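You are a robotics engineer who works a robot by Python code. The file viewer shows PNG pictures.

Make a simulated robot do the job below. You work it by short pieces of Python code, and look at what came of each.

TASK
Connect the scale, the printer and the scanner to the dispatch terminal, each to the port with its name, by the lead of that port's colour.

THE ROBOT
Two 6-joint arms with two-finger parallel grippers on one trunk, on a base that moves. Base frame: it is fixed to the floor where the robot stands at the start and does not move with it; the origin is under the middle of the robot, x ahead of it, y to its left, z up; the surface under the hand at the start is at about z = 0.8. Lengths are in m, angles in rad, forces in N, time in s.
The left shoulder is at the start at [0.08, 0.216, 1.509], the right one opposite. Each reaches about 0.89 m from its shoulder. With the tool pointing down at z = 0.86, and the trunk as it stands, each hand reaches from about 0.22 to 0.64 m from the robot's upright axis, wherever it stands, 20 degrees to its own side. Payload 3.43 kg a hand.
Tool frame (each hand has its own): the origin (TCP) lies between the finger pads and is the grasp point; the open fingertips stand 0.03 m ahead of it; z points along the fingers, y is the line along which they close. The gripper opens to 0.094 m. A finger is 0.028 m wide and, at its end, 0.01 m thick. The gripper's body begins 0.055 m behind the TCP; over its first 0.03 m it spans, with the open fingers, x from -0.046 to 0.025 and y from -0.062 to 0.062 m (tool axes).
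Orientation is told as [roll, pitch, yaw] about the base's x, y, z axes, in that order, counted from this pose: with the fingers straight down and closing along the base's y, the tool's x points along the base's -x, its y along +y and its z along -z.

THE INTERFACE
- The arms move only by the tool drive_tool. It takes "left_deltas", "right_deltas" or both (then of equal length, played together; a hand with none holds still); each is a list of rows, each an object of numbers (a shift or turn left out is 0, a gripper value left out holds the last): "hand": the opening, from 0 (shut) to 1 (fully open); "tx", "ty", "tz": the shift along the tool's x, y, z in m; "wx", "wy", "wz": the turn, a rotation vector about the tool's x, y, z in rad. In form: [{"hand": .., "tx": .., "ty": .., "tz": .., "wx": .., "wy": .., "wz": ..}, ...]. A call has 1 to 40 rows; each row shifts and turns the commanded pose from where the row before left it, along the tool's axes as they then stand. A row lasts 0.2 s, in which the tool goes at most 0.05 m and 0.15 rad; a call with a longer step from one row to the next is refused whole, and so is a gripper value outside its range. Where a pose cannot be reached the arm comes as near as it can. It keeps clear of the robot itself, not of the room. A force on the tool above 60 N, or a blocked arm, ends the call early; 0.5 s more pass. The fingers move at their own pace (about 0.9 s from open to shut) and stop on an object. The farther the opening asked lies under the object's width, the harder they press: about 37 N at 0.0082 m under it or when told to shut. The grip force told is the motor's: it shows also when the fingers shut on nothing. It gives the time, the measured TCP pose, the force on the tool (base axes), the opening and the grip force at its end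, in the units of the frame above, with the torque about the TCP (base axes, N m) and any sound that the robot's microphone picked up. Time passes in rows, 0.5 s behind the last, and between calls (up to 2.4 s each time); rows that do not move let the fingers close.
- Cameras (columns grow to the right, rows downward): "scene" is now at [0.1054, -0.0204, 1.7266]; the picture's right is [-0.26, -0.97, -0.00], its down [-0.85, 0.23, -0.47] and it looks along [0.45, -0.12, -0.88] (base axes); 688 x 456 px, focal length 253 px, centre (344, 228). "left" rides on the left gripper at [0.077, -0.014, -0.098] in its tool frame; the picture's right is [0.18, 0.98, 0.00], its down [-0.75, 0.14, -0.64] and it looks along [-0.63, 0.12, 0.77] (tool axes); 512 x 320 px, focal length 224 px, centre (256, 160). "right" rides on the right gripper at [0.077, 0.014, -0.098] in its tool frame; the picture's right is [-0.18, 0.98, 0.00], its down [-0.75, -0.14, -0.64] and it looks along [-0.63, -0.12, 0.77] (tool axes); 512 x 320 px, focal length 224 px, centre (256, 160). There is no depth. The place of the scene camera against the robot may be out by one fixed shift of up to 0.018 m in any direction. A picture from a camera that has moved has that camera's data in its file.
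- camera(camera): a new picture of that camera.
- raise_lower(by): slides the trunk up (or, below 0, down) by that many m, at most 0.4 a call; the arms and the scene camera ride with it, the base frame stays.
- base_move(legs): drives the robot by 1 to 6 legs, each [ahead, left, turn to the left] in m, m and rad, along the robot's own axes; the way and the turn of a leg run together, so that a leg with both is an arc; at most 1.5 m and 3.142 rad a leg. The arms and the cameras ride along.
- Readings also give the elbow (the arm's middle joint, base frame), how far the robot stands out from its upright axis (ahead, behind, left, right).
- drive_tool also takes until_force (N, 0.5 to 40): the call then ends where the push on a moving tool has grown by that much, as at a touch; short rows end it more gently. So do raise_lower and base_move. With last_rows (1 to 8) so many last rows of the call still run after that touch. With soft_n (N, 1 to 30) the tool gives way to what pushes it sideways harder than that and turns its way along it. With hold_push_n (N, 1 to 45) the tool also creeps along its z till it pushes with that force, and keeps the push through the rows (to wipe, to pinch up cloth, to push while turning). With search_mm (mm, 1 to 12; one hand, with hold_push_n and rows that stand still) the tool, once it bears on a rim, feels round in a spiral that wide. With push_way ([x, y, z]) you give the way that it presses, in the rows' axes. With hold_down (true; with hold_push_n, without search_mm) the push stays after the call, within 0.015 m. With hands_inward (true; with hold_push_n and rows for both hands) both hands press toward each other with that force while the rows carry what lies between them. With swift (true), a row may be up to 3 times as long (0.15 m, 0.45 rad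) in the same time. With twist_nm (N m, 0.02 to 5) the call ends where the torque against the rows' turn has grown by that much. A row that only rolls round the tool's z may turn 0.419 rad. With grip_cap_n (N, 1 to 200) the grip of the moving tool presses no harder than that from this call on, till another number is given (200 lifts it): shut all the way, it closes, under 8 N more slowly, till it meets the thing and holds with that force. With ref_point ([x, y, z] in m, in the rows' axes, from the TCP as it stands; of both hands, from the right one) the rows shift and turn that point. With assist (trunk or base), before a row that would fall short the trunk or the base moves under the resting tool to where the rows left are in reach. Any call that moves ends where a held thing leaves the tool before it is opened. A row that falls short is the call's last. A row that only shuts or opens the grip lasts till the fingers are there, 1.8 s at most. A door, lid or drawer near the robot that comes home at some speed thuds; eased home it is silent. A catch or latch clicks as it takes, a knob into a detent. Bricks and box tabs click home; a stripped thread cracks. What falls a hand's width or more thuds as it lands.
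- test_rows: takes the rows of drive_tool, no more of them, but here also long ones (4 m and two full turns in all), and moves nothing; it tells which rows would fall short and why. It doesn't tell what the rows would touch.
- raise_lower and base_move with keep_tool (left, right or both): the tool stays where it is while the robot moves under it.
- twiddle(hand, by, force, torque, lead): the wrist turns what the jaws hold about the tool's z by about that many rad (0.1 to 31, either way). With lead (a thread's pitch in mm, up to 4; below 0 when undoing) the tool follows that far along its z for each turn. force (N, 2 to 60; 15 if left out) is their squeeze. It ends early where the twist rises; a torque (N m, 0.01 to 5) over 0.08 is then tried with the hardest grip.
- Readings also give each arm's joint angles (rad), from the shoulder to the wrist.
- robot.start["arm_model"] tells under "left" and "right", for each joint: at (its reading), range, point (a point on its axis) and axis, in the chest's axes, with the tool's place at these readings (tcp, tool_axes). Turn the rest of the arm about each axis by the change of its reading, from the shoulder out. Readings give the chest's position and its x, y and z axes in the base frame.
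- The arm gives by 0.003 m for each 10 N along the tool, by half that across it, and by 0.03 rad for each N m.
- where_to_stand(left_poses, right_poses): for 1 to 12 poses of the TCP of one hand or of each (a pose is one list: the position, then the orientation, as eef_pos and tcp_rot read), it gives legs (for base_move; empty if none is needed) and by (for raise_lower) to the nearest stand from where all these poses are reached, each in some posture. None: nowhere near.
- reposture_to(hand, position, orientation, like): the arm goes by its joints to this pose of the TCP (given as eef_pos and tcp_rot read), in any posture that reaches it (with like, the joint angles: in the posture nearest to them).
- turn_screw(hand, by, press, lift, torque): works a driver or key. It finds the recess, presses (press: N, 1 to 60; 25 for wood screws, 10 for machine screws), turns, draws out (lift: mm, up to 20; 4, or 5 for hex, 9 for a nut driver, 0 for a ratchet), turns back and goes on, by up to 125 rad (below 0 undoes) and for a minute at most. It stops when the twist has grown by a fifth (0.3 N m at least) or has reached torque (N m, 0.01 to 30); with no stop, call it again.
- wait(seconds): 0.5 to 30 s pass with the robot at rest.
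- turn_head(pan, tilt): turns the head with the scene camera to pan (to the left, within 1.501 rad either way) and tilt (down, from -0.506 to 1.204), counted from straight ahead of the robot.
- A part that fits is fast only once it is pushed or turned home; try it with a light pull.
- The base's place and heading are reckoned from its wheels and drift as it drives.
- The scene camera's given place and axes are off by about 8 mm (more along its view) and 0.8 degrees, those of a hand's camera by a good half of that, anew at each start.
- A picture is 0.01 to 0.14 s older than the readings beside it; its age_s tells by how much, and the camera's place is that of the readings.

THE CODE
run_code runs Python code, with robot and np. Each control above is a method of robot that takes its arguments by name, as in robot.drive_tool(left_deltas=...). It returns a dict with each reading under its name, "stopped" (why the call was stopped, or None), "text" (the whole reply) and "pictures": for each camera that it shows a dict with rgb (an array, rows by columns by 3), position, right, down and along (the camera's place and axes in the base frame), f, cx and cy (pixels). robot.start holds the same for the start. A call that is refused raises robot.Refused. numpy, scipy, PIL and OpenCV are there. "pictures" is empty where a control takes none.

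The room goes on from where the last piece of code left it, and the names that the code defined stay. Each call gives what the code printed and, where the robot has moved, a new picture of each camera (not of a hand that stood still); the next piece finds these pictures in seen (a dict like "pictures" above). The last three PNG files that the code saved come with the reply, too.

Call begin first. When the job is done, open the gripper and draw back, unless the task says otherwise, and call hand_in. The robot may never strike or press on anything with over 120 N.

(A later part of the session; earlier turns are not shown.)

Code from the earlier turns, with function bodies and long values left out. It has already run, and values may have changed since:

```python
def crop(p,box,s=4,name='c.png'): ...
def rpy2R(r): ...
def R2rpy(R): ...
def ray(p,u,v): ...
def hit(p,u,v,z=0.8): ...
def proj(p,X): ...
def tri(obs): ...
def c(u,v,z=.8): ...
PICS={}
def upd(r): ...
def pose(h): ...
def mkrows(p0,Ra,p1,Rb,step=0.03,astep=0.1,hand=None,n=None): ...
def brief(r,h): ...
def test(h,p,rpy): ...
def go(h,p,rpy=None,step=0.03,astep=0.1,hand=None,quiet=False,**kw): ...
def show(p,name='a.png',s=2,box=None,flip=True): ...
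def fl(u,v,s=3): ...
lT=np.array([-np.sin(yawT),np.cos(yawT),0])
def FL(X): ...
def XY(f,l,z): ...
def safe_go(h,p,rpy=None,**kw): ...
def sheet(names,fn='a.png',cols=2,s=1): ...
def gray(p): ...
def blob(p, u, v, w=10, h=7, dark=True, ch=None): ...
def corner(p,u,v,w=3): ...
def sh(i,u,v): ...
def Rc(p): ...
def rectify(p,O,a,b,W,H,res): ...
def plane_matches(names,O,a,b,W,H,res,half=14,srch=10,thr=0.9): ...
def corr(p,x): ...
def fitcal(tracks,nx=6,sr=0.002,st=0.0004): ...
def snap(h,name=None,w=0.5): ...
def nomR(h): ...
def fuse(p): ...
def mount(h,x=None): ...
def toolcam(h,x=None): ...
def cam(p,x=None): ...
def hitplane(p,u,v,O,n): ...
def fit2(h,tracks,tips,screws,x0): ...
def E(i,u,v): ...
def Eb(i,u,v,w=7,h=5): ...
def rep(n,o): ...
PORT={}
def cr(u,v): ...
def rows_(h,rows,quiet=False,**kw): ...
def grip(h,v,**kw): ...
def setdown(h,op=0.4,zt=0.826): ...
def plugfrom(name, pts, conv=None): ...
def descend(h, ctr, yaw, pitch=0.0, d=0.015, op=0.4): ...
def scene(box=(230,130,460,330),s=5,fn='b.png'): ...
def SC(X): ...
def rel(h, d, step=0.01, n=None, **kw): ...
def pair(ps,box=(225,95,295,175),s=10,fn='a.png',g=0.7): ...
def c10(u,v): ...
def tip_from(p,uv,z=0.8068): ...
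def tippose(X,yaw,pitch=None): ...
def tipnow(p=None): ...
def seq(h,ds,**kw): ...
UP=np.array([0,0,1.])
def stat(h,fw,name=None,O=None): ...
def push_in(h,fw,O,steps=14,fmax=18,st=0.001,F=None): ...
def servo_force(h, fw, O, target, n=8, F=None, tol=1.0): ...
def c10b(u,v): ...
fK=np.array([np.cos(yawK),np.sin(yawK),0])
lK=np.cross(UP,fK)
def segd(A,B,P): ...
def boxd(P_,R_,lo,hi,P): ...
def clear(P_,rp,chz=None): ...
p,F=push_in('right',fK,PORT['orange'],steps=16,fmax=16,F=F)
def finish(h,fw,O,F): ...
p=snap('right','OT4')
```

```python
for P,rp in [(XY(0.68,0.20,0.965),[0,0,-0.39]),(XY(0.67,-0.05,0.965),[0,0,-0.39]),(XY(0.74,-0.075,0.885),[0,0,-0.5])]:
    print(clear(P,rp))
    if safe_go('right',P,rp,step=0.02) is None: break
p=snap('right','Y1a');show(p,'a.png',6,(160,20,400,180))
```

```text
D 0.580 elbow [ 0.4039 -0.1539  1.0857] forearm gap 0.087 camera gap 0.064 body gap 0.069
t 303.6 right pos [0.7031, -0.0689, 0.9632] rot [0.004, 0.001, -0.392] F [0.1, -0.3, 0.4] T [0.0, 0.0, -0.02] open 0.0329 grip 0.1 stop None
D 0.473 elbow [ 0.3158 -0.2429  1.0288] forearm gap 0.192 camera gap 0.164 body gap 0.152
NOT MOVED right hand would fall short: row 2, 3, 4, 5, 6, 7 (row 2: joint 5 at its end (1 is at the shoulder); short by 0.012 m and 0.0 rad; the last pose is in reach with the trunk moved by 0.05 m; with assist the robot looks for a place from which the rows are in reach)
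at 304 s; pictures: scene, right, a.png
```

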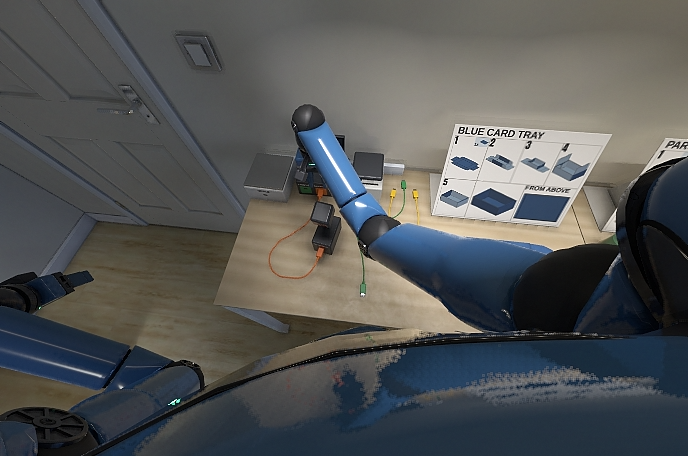

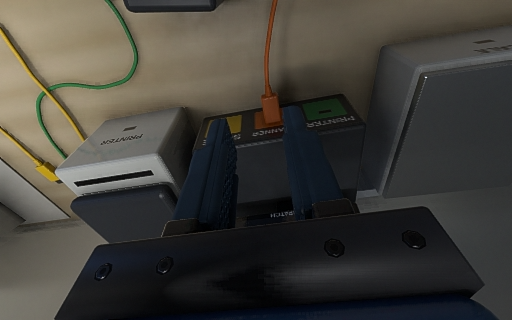

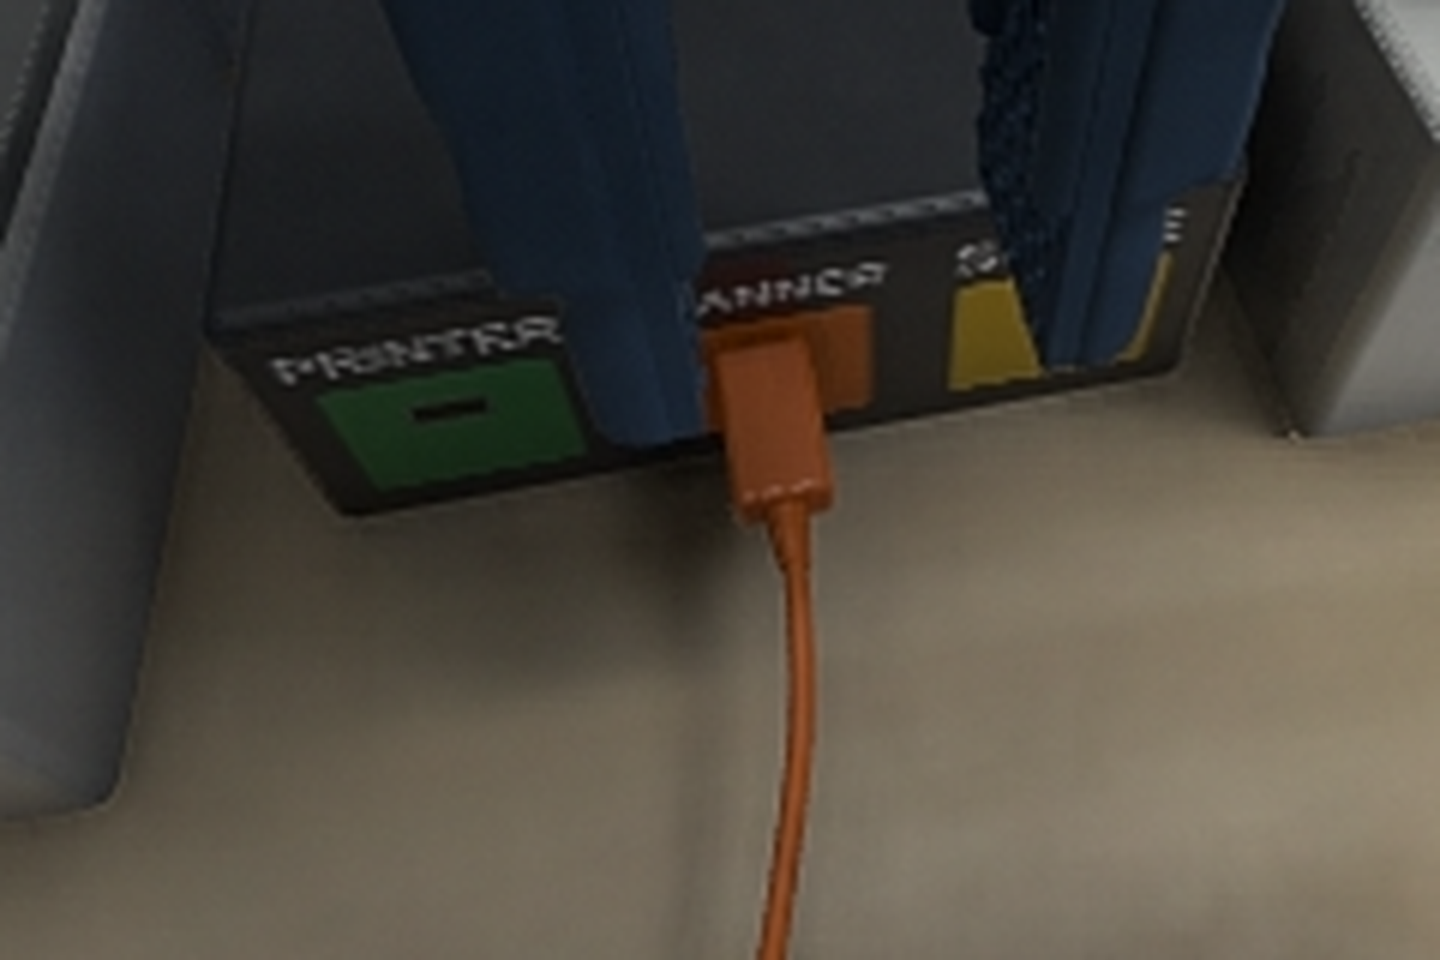

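```python
r=upd(robot.raise_lower(by=0.05,keep_tool='right'));print(r['chest position'],r['stopped'])
for P,rp in [(XY(0.675,-0.05,0.955),[0,-0.08,-0.39]),(XY(0.735,-0.075,0.885),[0,0,-0.5])]:
    print(clear(P,rp))
    if safe_go('right',P,rp,step=0.02) is None: break
p=snap('right','Y1a');show(p,'a.png',6,(160,20,400,180))
```

```text
[0.0985, -0.0004, 1.4145] None
D 0.492 elbow [ 0.2863 -0.2361  1.0675] forearm gap 0.197 camera gap 0.158 body gap 0.150
t 308.7 right pos [0.6076, -0.2992, 0.9575] rot [0.0, -0.081, -0.386] F [0.2, 0.3, 0.2] T [0.01, -0.01, 0.03] open 0.0329 grip 0.1 stop None
D 0.590 elbow [ 0.3405 -0.2601  1.0917] forearm gap 0.199 camera gap 0.172 body gap 0.199
t 310.2 right pos [0.6536, -0.3477, 0.8838] rot [-0.006, -0.008, -0.504] F [-0.3, 0.2, -0.6] T [-0.01, -0.05, -0.02] open 0.0329 grip 0.0 stop None
at 311 s; pictures: scene, right, left, a.png
```

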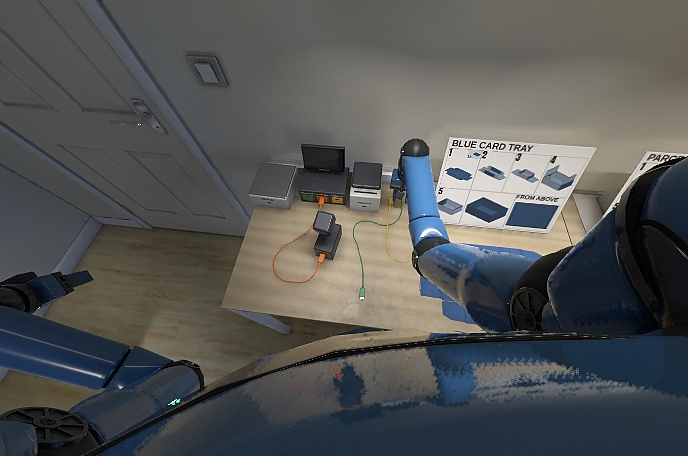

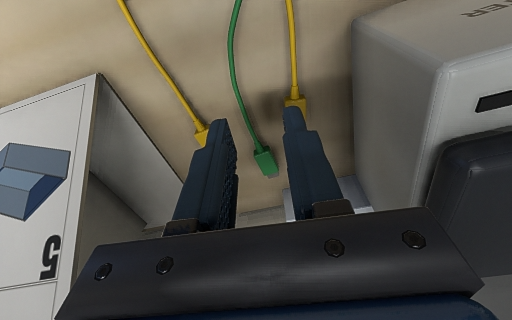

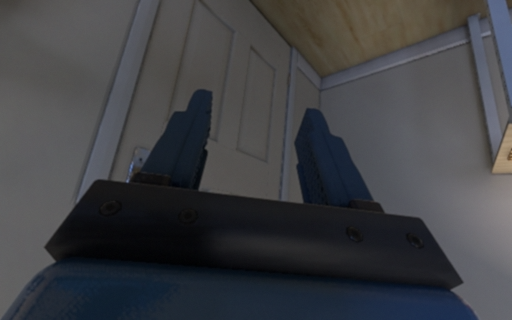

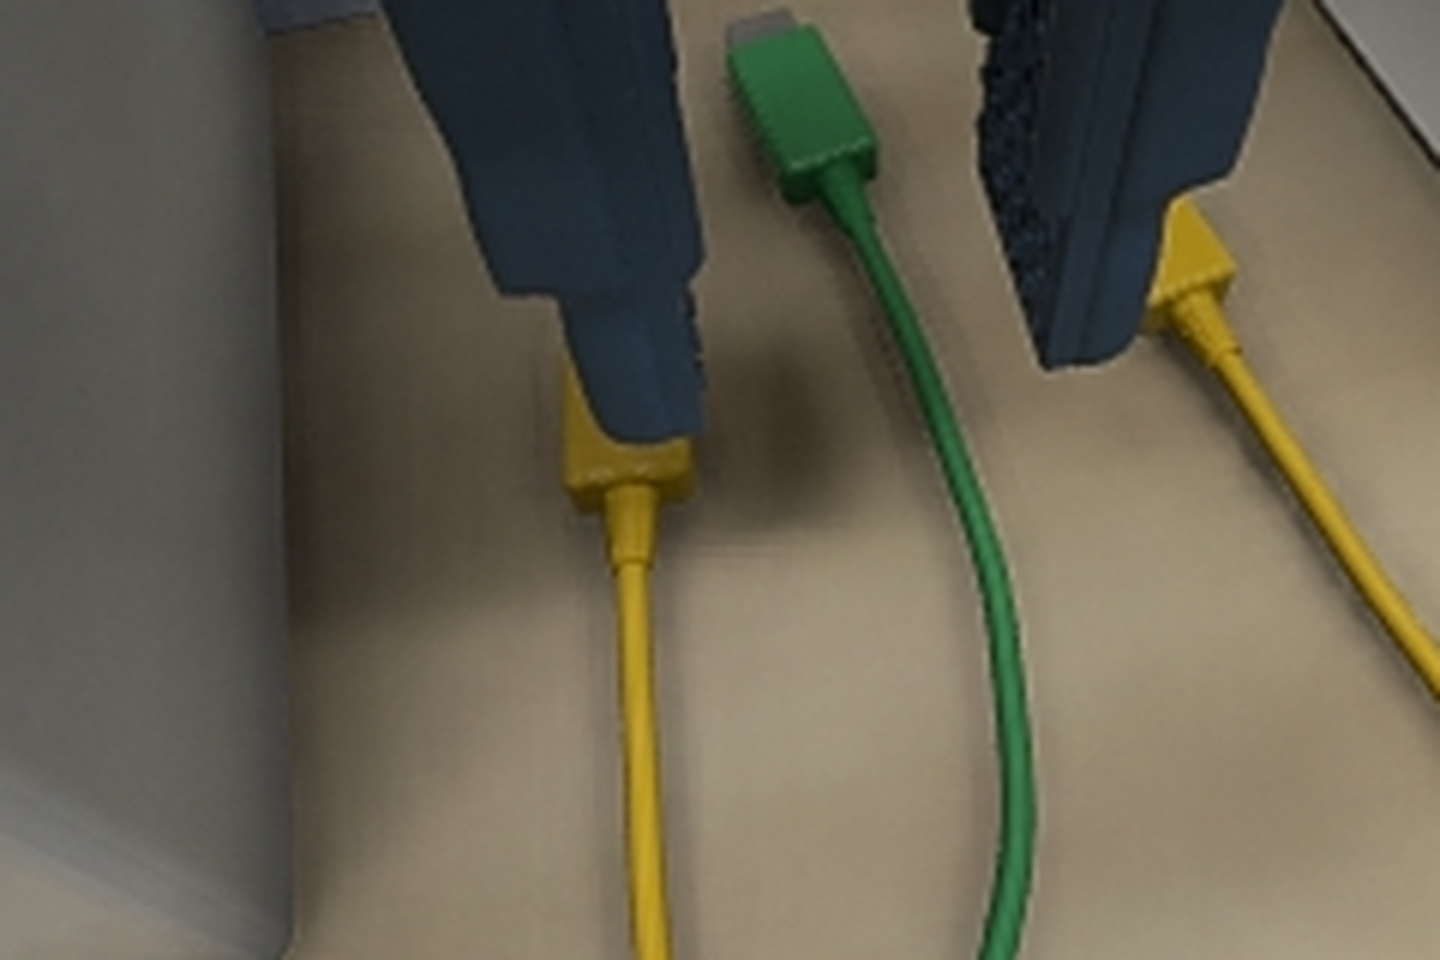

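```python
def c5(u,v): return 400-u/5,200-v/5
ctr,yaw=plugfrom('Y0',[(459,500),(552,497),(438,665),(541,662)],c5)
ctr2,yaw2=plugfrom('Y0',[(880,410),(958,392),(940,556),(1025,530)],c5)
q=cam(PICS['Y0']);print('printer side',FL(hit(q,*c5(190,890))),FL(hit(q,*c5(258,225))))
q=cam(PICS['Y1a']);print('back edge now',FL(hit(q,*cr(628,472),0.809)),'printer side',FL(hit(q,*cr(295,930))),FL(hit(q,*cr(268,40))))
def descend(h,ctr,yaw,pitch=0.0,d=0.015,op=0.4,roll=0.0,guard=False):
    rp=[roll,pitch,yaw];R=rpy2R(rp);fw=np.array([np.cos(yaw),np.sin(yaw),0])
    zt=0.8+0.03*np.cos(pitch)+0.0135*abs(np.sin(pitch))+(op*0.047+0.008)*abs(roll)
    s=(zt-0.8045)/np.cos(pitch)
    T=np.array([ctr[0],ctr[1],0.8045])+fw*(0.015-d)-R[:,2]*s
    if safe_go(h,T+[0,0,0.045 if guard else 0.022],rp,step=0.015,hand=op,quiet=True) is None: return
    r=go(h,T+[0,0,0.006],rp,step=0.004 if guard else 0.008,quiet=True,**({'until_force':2.5} if guard else {}))
    if r['stopped']: brief(r,h);return T
    r=go(h,T-[0,0,0.004],rp,step=0.0012,until_force=2.5)
    print('target',T)
    return T
T=descend('right',ctr,yaw,pitch=0,d=0.018,op=0.32,roll=0.08,guard=True)
p=snap('right','Y1b');show(p,'a.png',6,(160,60,400,220))
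```

```text
ctr [ 0.6864 -0.3326  0.809 ] [ 0.7611 -0.0504  0.809 ] yaw -0.5463010438457442 len 0.02814174213500412 wid 0.016339904260364455 0.016446352636035402
ctr [ 0.6599 -0.4089  0.809 ] [ 0.7651 -0.1311  0.809 ] yaw -0.30447029732695047 len 0.028579970558285546 wid 0.015439118837584908 0.015866934630697827
printer side [ 0.726  -0.0009  0.8   ] [ 0.8553 -0.0022  0.8   ]
back edge now [ 0.7475 -0.048   0.809 ] printer side [ 0.7089 -0.0006  0.8   ] [ 0.8557 -0.0023  0.8   ]
t 316.4 right pos [0.6821, -0.3324, 0.8324] rot [0.078, 0.002, -0.545] F [0.0, 0.7, 0.5] T [0.01, 0.0, -0.04] open 0.0298 grip 0.1 stop stopped in row 9 (right hand): the force on the tool changed by as much as was asked; the commanded pose now lies on the row's line, as far along as the tool got
target [ 0.6827 -0.3329  0.8318]
at 317 s; pictures: scene, right, a.png
```

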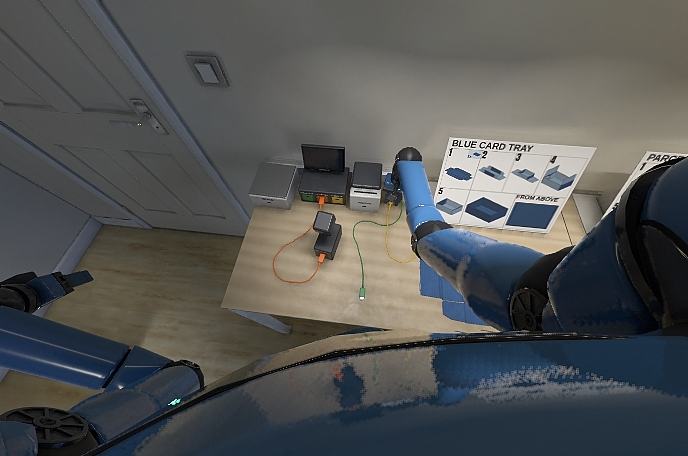

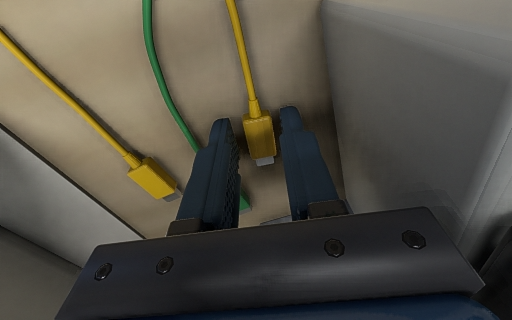

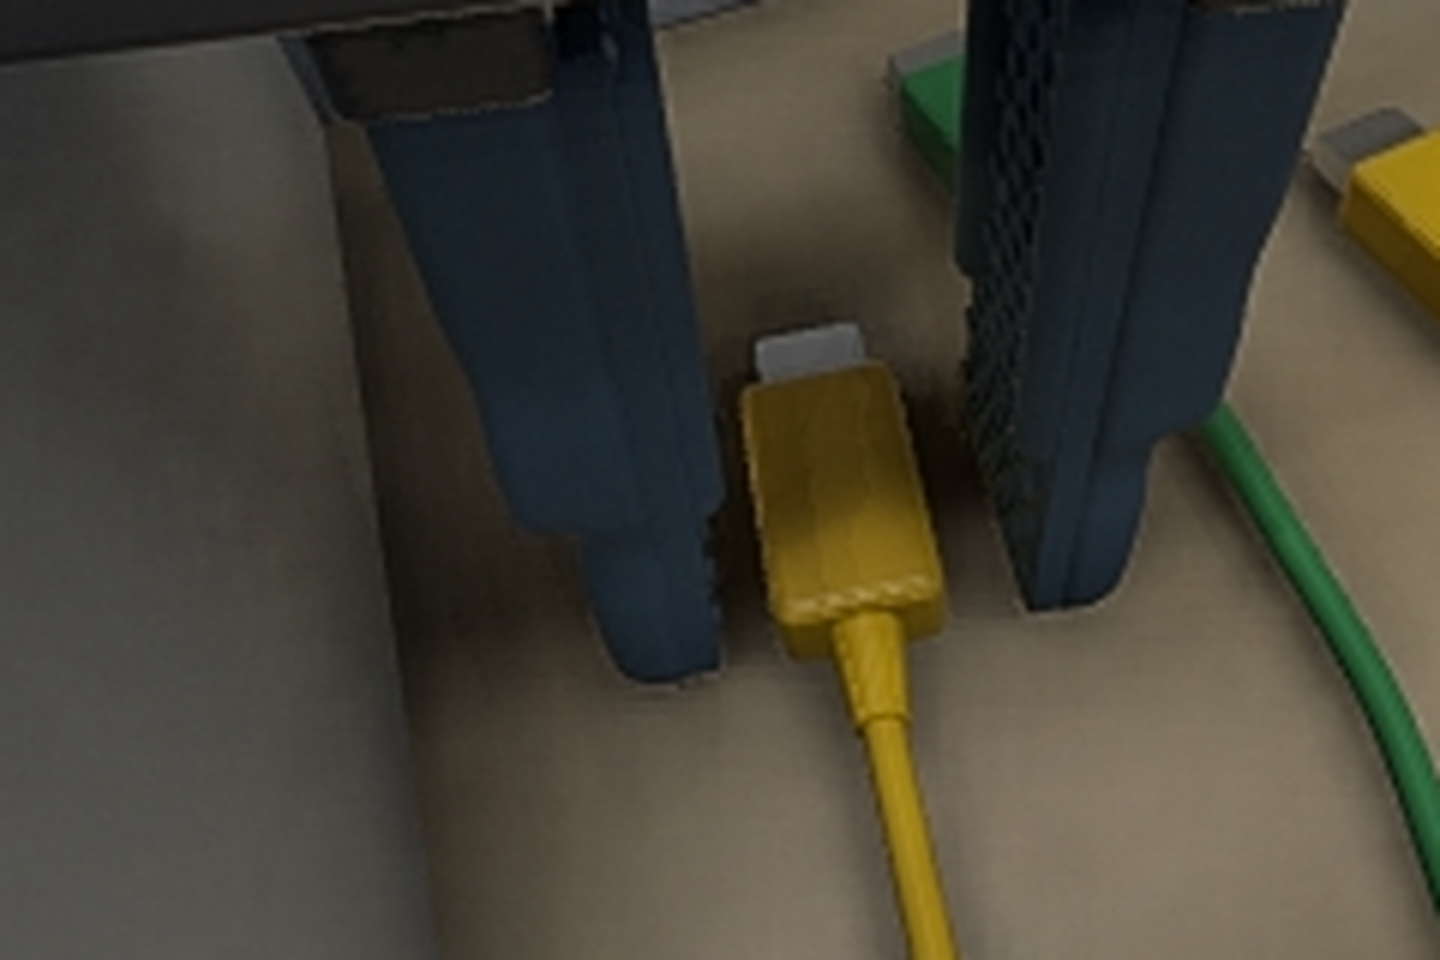

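```python
rel('right',[0,0,0.0004],quiet=True)
grip('right',0.0,grip_cap_n=200)
rel('right',0.02*UP-0.004*lT,step=0.006,until_force=3)
for P,rp in [(XY(0.72,-0.065,0.92),[0.03,0,-0.45]),(XY(0.65,-0.04,0.94),[0,-0.05,-0.2]),(XY(0.645,0.07,0.945),[0,-0.05,0.3])]:
    print(clear(P,rp))
    if safe_go('right',P,rp,step=0.015) is None: break
scene();
```

```text
t 318.4 right pos [0.6813, -0.3318, 0.8321] rot [0.079, -0.006, -0.544] F [-0.3, -0.4, 1.0] T [-0.03, -0.01, 0.03] open 0.0157 grip 37.1 stop None
t 319.6 right pos [0.6831, -0.3367, 0.8532] rot [0.079, -0.006, -0.544] F [-0.7, -0.7, -0.3] T [0.0, -0.01, -0.02] open 0.0157 grip 36.9 stop None
D 0.558 elbow [ 0.329  -0.2552  1.0856] forearm gap 0.203 camera gap 0.171 body gap 0.183
t 321.3 right pos [0.642, -0.3285, 0.919] rot [0.036, 0.003, -0.455] F [-0.2, -0.3, 0.3] T [0.0, 0.02, 0.01] open 0.0157 grip 37.0 stop None
D 0.486 elbow [ 0.2679 -0.2301  1.0621] forearm gap 0.185 camera gap 0.158 body gap 0.136
t 322.9 right pos [0.5866, -0.2815, 0.94] rot [-0.008, -0.051, -0.202] F [-0.3, 0.2, 0.4] T [-0.03, -0.01, -0.04] open 0.0157 grip 37.0 stop None
D 0.512 elbow [ 0.3007 -0.2057  1.0722] forearm gap 0.122 camera gap 0.079 body gap 0.047
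t 324.9 right pos [0.6237, -0.1776, 0.9469] rot [0.007, -0.049, 0.304] F [-0.5, -0.4, -0.3] T [-0.02, -0.01, 0.03] open 0.0157 grip 36.8 stop None
at 325 s; pictures: scene, right, b.png
```

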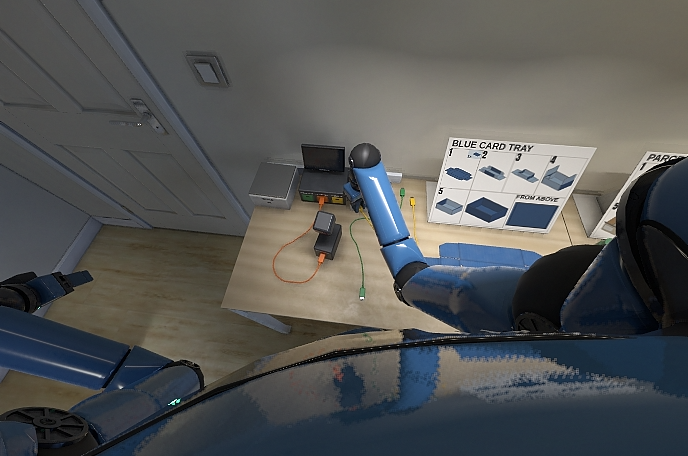

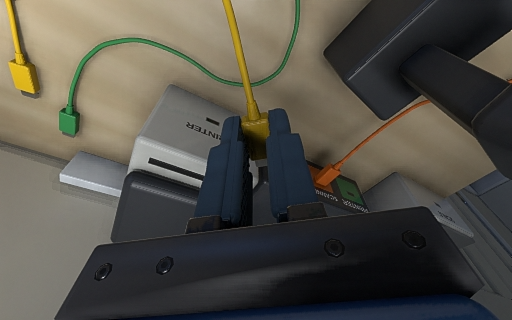

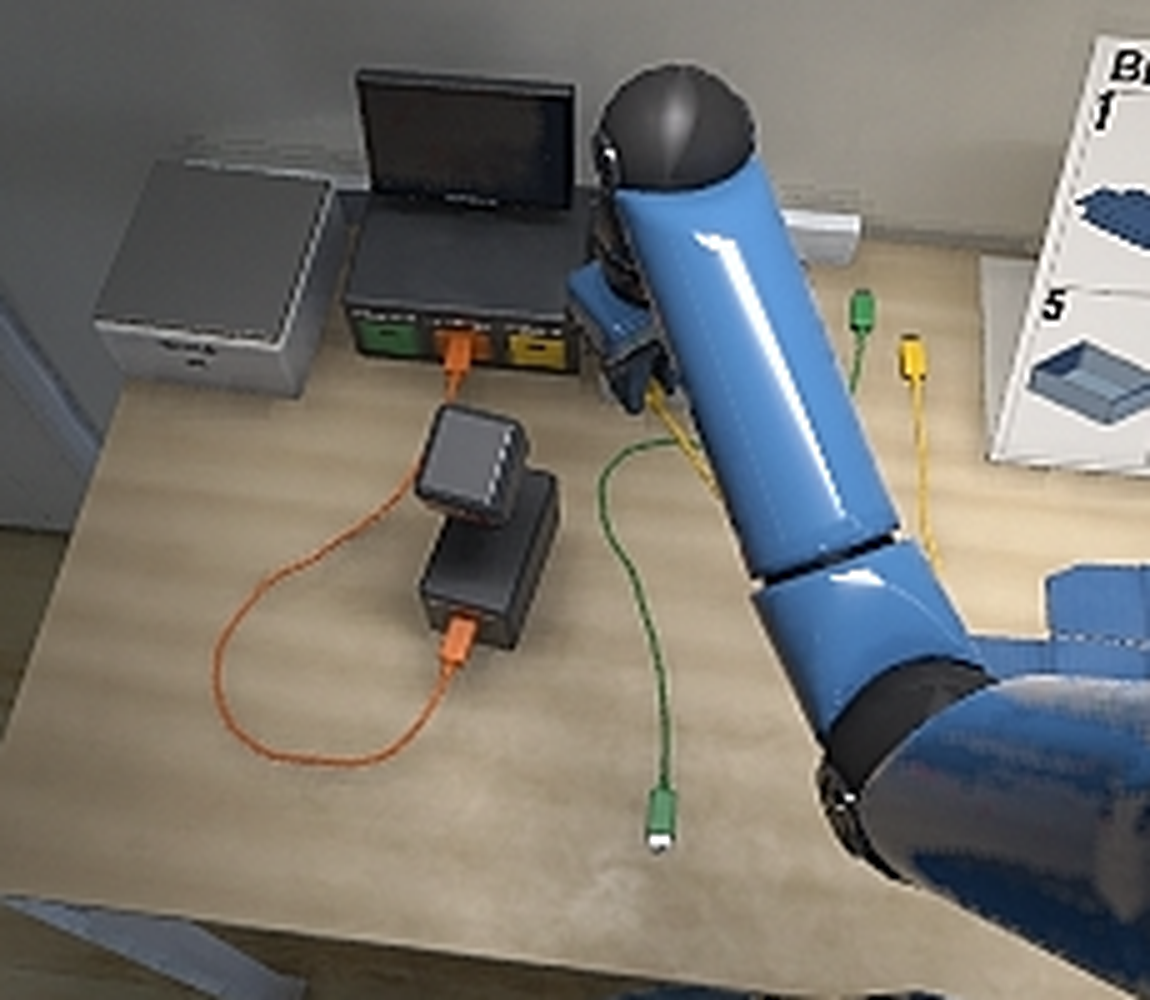

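```python
for P,rp in [(XY(0.665,0.14,0.955),[0,-0.05,0.65]),(XY(0.662,0.24,0.955),[0,-0.05,0.7]),(XY(0.635,0.31,0.93),[0,-0.05,0.7])]:
    print(clear(P,rp))
    if safe_go('right',P,rp,step=0.012) is None: break
scene();
```

```text
D 0.553 elbow [ 0.3487 -0.184   1.0944] forearm gap 0.105 camera gap 0.067 body gap 0.033
t 326.7 right pos [0.6694, -0.1217, 0.9535] rot [-0.001, -0.049, 0.645] F [-0.9, -0.1, 0.3] T [-0.02, 0.02, 0.02] open 0.0157 grip 36.5 stop None
D 0.605 elbow [ 0.3917 -0.1402  1.1294] forearm gap 0.102 camera gap 0.049 body gap 0.049
t 328.9 right pos [0.705, -0.0252, 0.9559] rot [-0.004, -0.051, 0.703] F [0.0, 0.8, -0.3] T [0.01, 0.0, 0.0] open 0.0157 grip 37.0 stop None
D 0.643 elbow [ 0.4075 -0.1016  1.1556] forearm gap 0.101 camera gap 0.034 body gap 0.095
t 330.7 right pos [0.7024, 0.0475, 0.9288] rot [-0.004, -0.051, 0.702] F [0.8, -0.4, -0.4] T [0.0, -0.03, 0.02] open 0.0157 grip 37.2 stop None
at 331 s; pictures: scene, right, b.png
```

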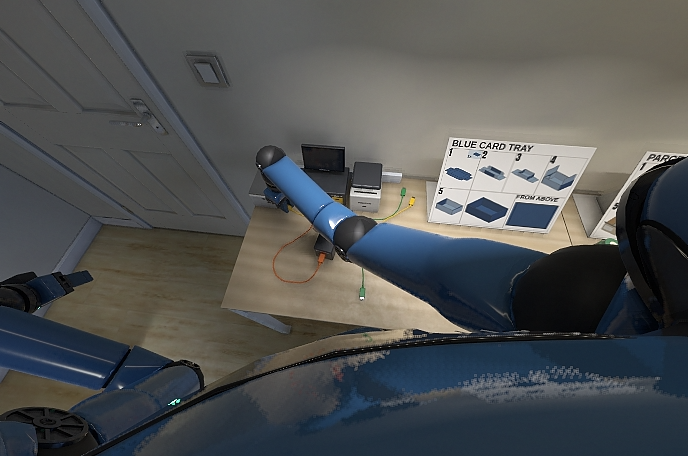

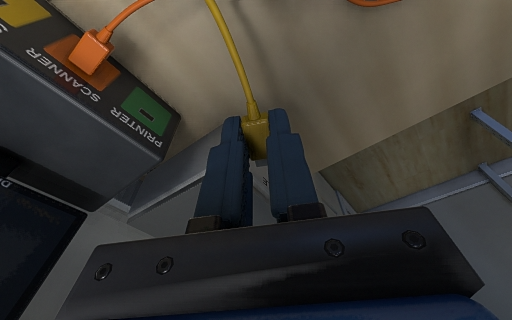

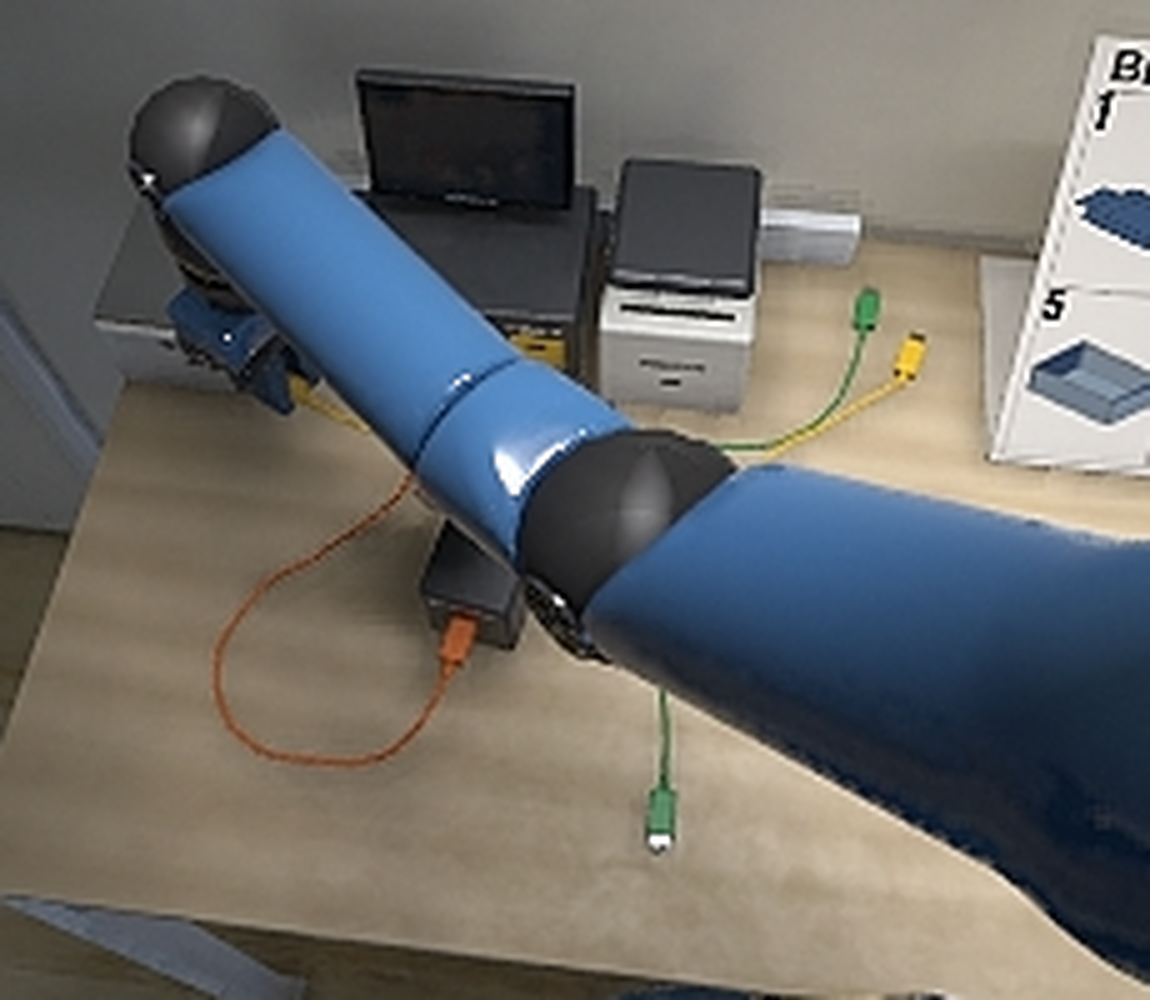

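```python
r=upd(robot.raise_lower(by=-0.06,keep_tool='right'));print(r['chest position'],r['stopped'])
P,rp=XY(0.62,0.335,0.85),[0,0,0.7];print(clear(P,rp),clear(P-0.02*UP,rp))
r=safe_go('right',P,rp,step=0.01,until_force=3)
if r and not r['stopped']:
    setdown('right',0.4)
p=snap('right','Y1t');show(p,'a.png',6,(160,20,400,180));scene();
```

```text
[0.0979, -0.0011, 1.3563] None
D 0.671 elbow [ 0.4256 -0.077   1.1292] forearm gap 0.056 camera gap 0.050 body gap 0.111 D 0.681 elbow [ 0.4338 -0.0724  1.1416] forearm gap 0.051 camera gap 0.050 body gap 0.111
t 336.3 right pos [0.6999, 0.0759, 0.8484] rot [0.003, -0.009, 0.704] F [-0.2, 0.7, -0.1] T [-0.01, 0.03, 0.01] open 0.0157 grip 37.2 stop None
t 338.9 right pos [0.7, 0.0777, 0.8331] rot [0.003, 0.003, 0.702] F [1.1, -1.3, 1.3] T [0.01, -0.03, 0.01] open 0.0157 grip 36.9 stop stopped in row 7 (right hand): the force on the tool changed by as much as was asked; the commanded pose now lies on the row's line, as far along as the tool got
t 340.3 right pos [0.7001, 0.0763, 0.8337] rot [0.005, 0.002, 0.695] F [0.1, 0.4, 0.6] T [0.02, -0.03, 0.01] open 0.0378 grip 0.0 stop None
t 341.4 right pos [0.7006, 0.0775, 0.8727] rot [0.005, 0.002, 0.695] F [-0.4, 0.2, 0.0] T [0.0, 0.03, 0.01] open 0.0378 grip 0.2 stop None
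at 342 s; pictures: scene, right, left, a.png, b.png
```

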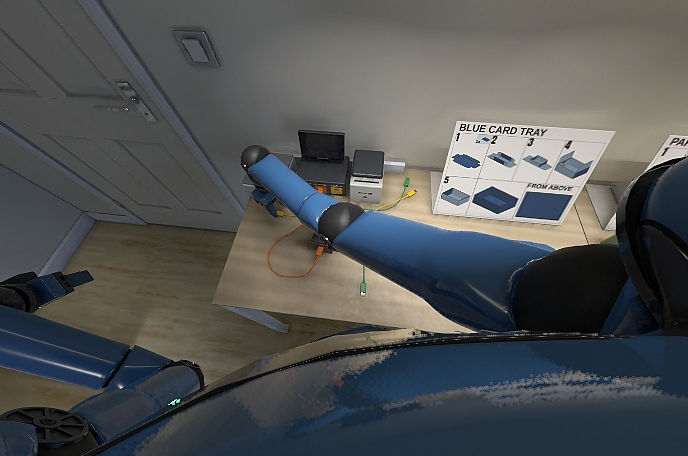

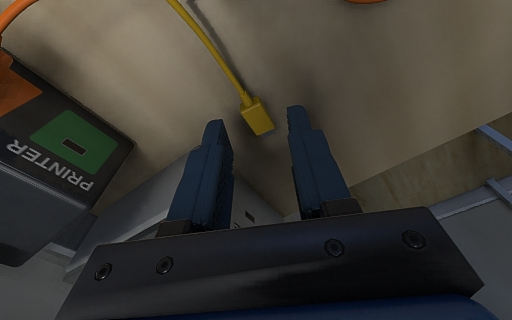

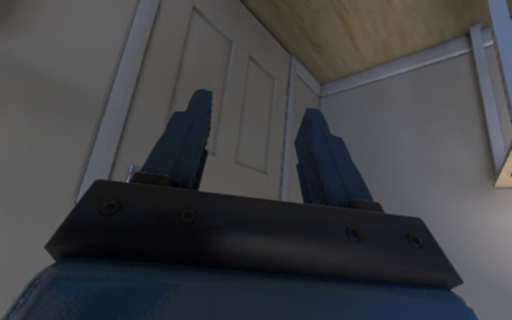

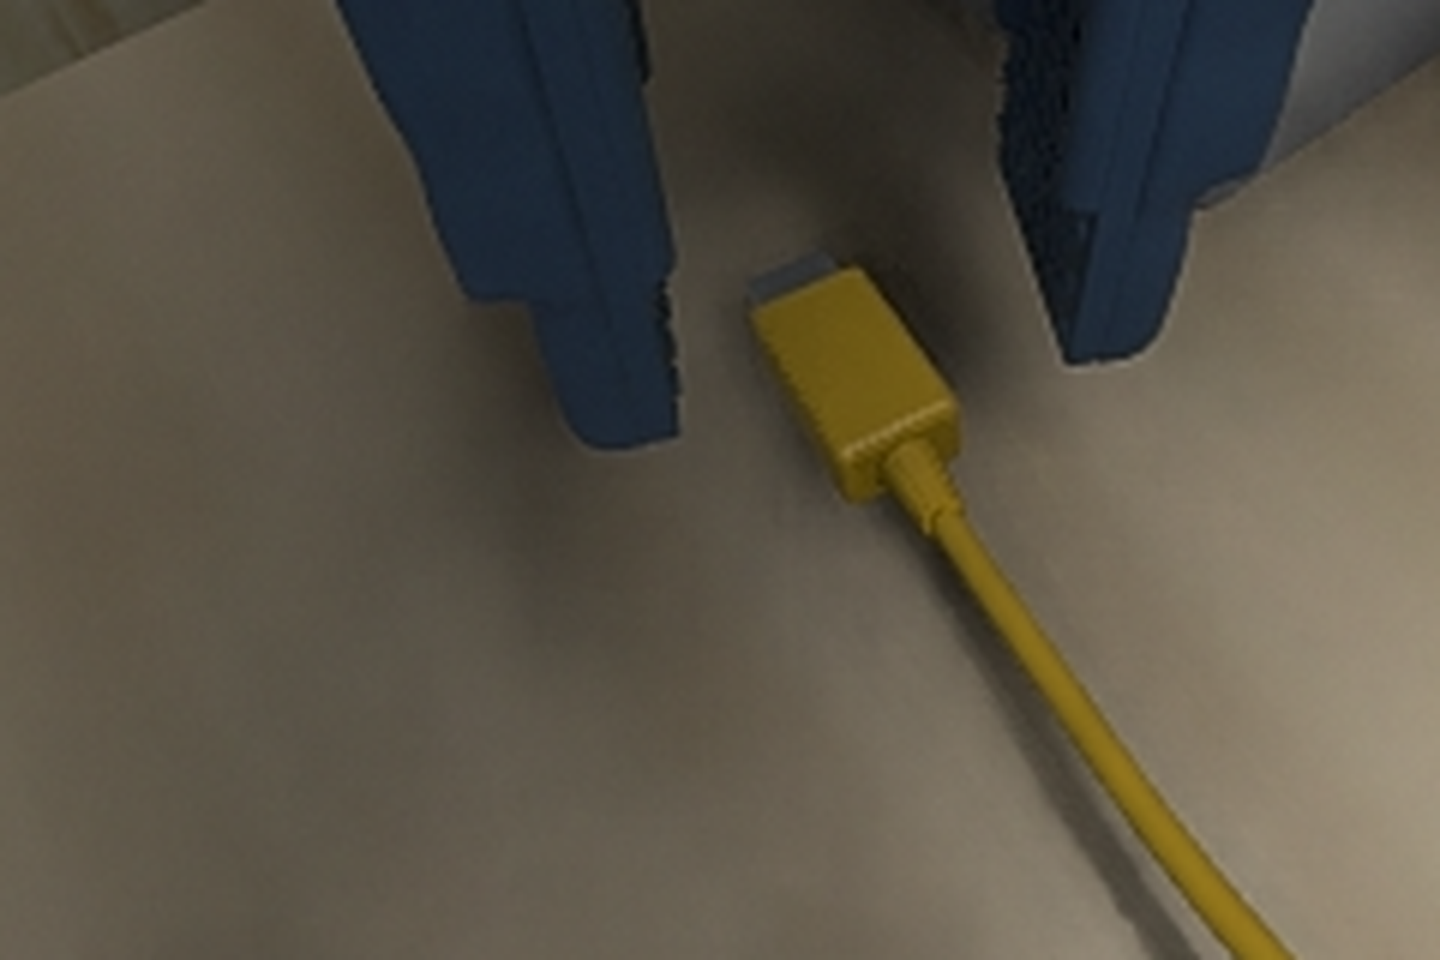

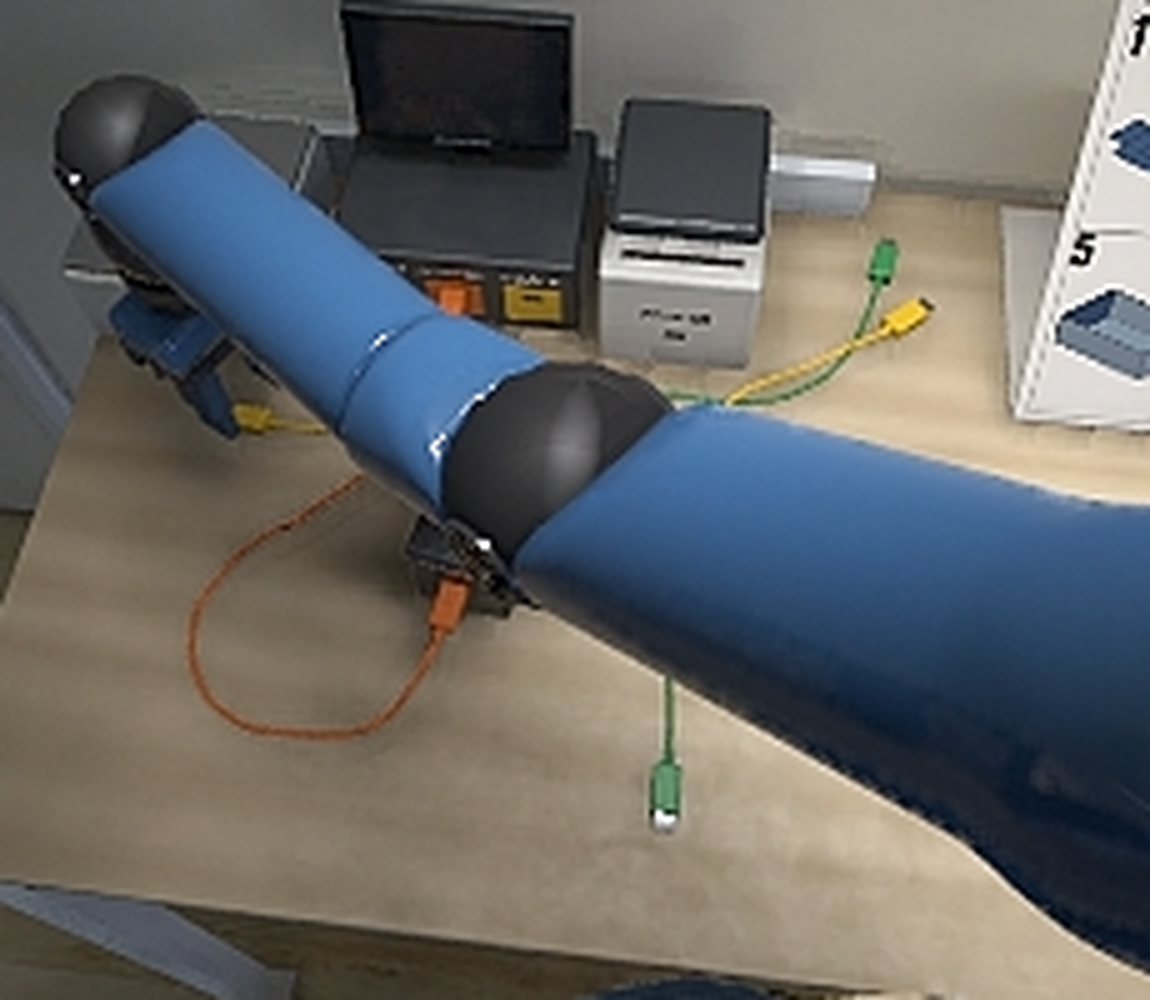

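```python
safe_go('right',XY(0.63,0.33,0.955),[0,-0.1,0.7],step=0.02)
r=upd(robot.raise_lower(by=0.06,keep_tool='right'));print(r['chest position'],r['stopped'])
for P,rp in [(XY(0.665,0.22,0.96),[0,-0.05,0.3]),(XY(0.665,0.05,0.96),[0,-0.1,-0.2]),(XY(0.66,-0.06,0.94),[0,-0.1,-0.6]),(XY(0.70,-0.085,0.90),[0,0,-0.9])]:
    print(clear(P,rp))
    if safe_go('right',P,rp,step=0.025) is None: break
p=snap('right','Y2a');show(p,'a.png',6,(160,20,400,180));scene();
```

```text
t 343.4 right pos [0.7093, 0.0679, 0.9565] rot [0.002, -0.106, 0.703] F [-0.3, -0.6, 0.4] T [-0.02, -0.02, 0.0] open 0.0378 grip 0.1 stop None
[0.0983, -0.0011, 1.413] None
D 0.592 elbow [ 0.3841 -0.1489  1.1207] forearm gap 0.101 camera gap 0.053 body gap 0.052
t 346.4 right pos [0.6995, -0.048, 0.9618] rot [0.0, -0.05, 0.3] F [-0.1, 0.1, 0.5] T [-0.01, 0.03, 0.02] open 0.0378 grip 0.1 stop None
D 0.503 elbow [ 0.3047 -0.2112  1.0717] forearm gap 0.140 camera gap 0.085 body gap 0.065
t 348.4 right pos [0.6377, -0.2052, 0.9578] rot [0.002, -0.096, -0.195] F [0.8, 0.0, -1.3] T [0.02, -0.03, 0.0] open 0.0378 grip 0.1 stop None
D 0.483 elbow [ 0.265  -0.233   1.0599] forearm gap 0.194 camera gap 0.142 body gap 0.148
t 350.0 right pos [0.5866, -0.299, 0.9422] rot [0.001, -0.105, -0.604] F [0.7, -0.2, 0.7] T [-0.03, -0.01, 0.01] open 0.0378 grip 0.0 stop None
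D 0.550 elbow [ 0.3067 -0.2532  1.0744] forearm gap 0.205 camera gap 0.148 body gap 0.195
t 351.3 right pos [0.6181, -0.3452, 0.8998] rot [0.0, 0.0, -0.906] F [-0.6, -0.4, 0.8] T [0.0, -0.02, 0.0] open 0.0378 grip 0.1 stop None
at 352 s; pictures: scene, right, left, a.png, b.png
```

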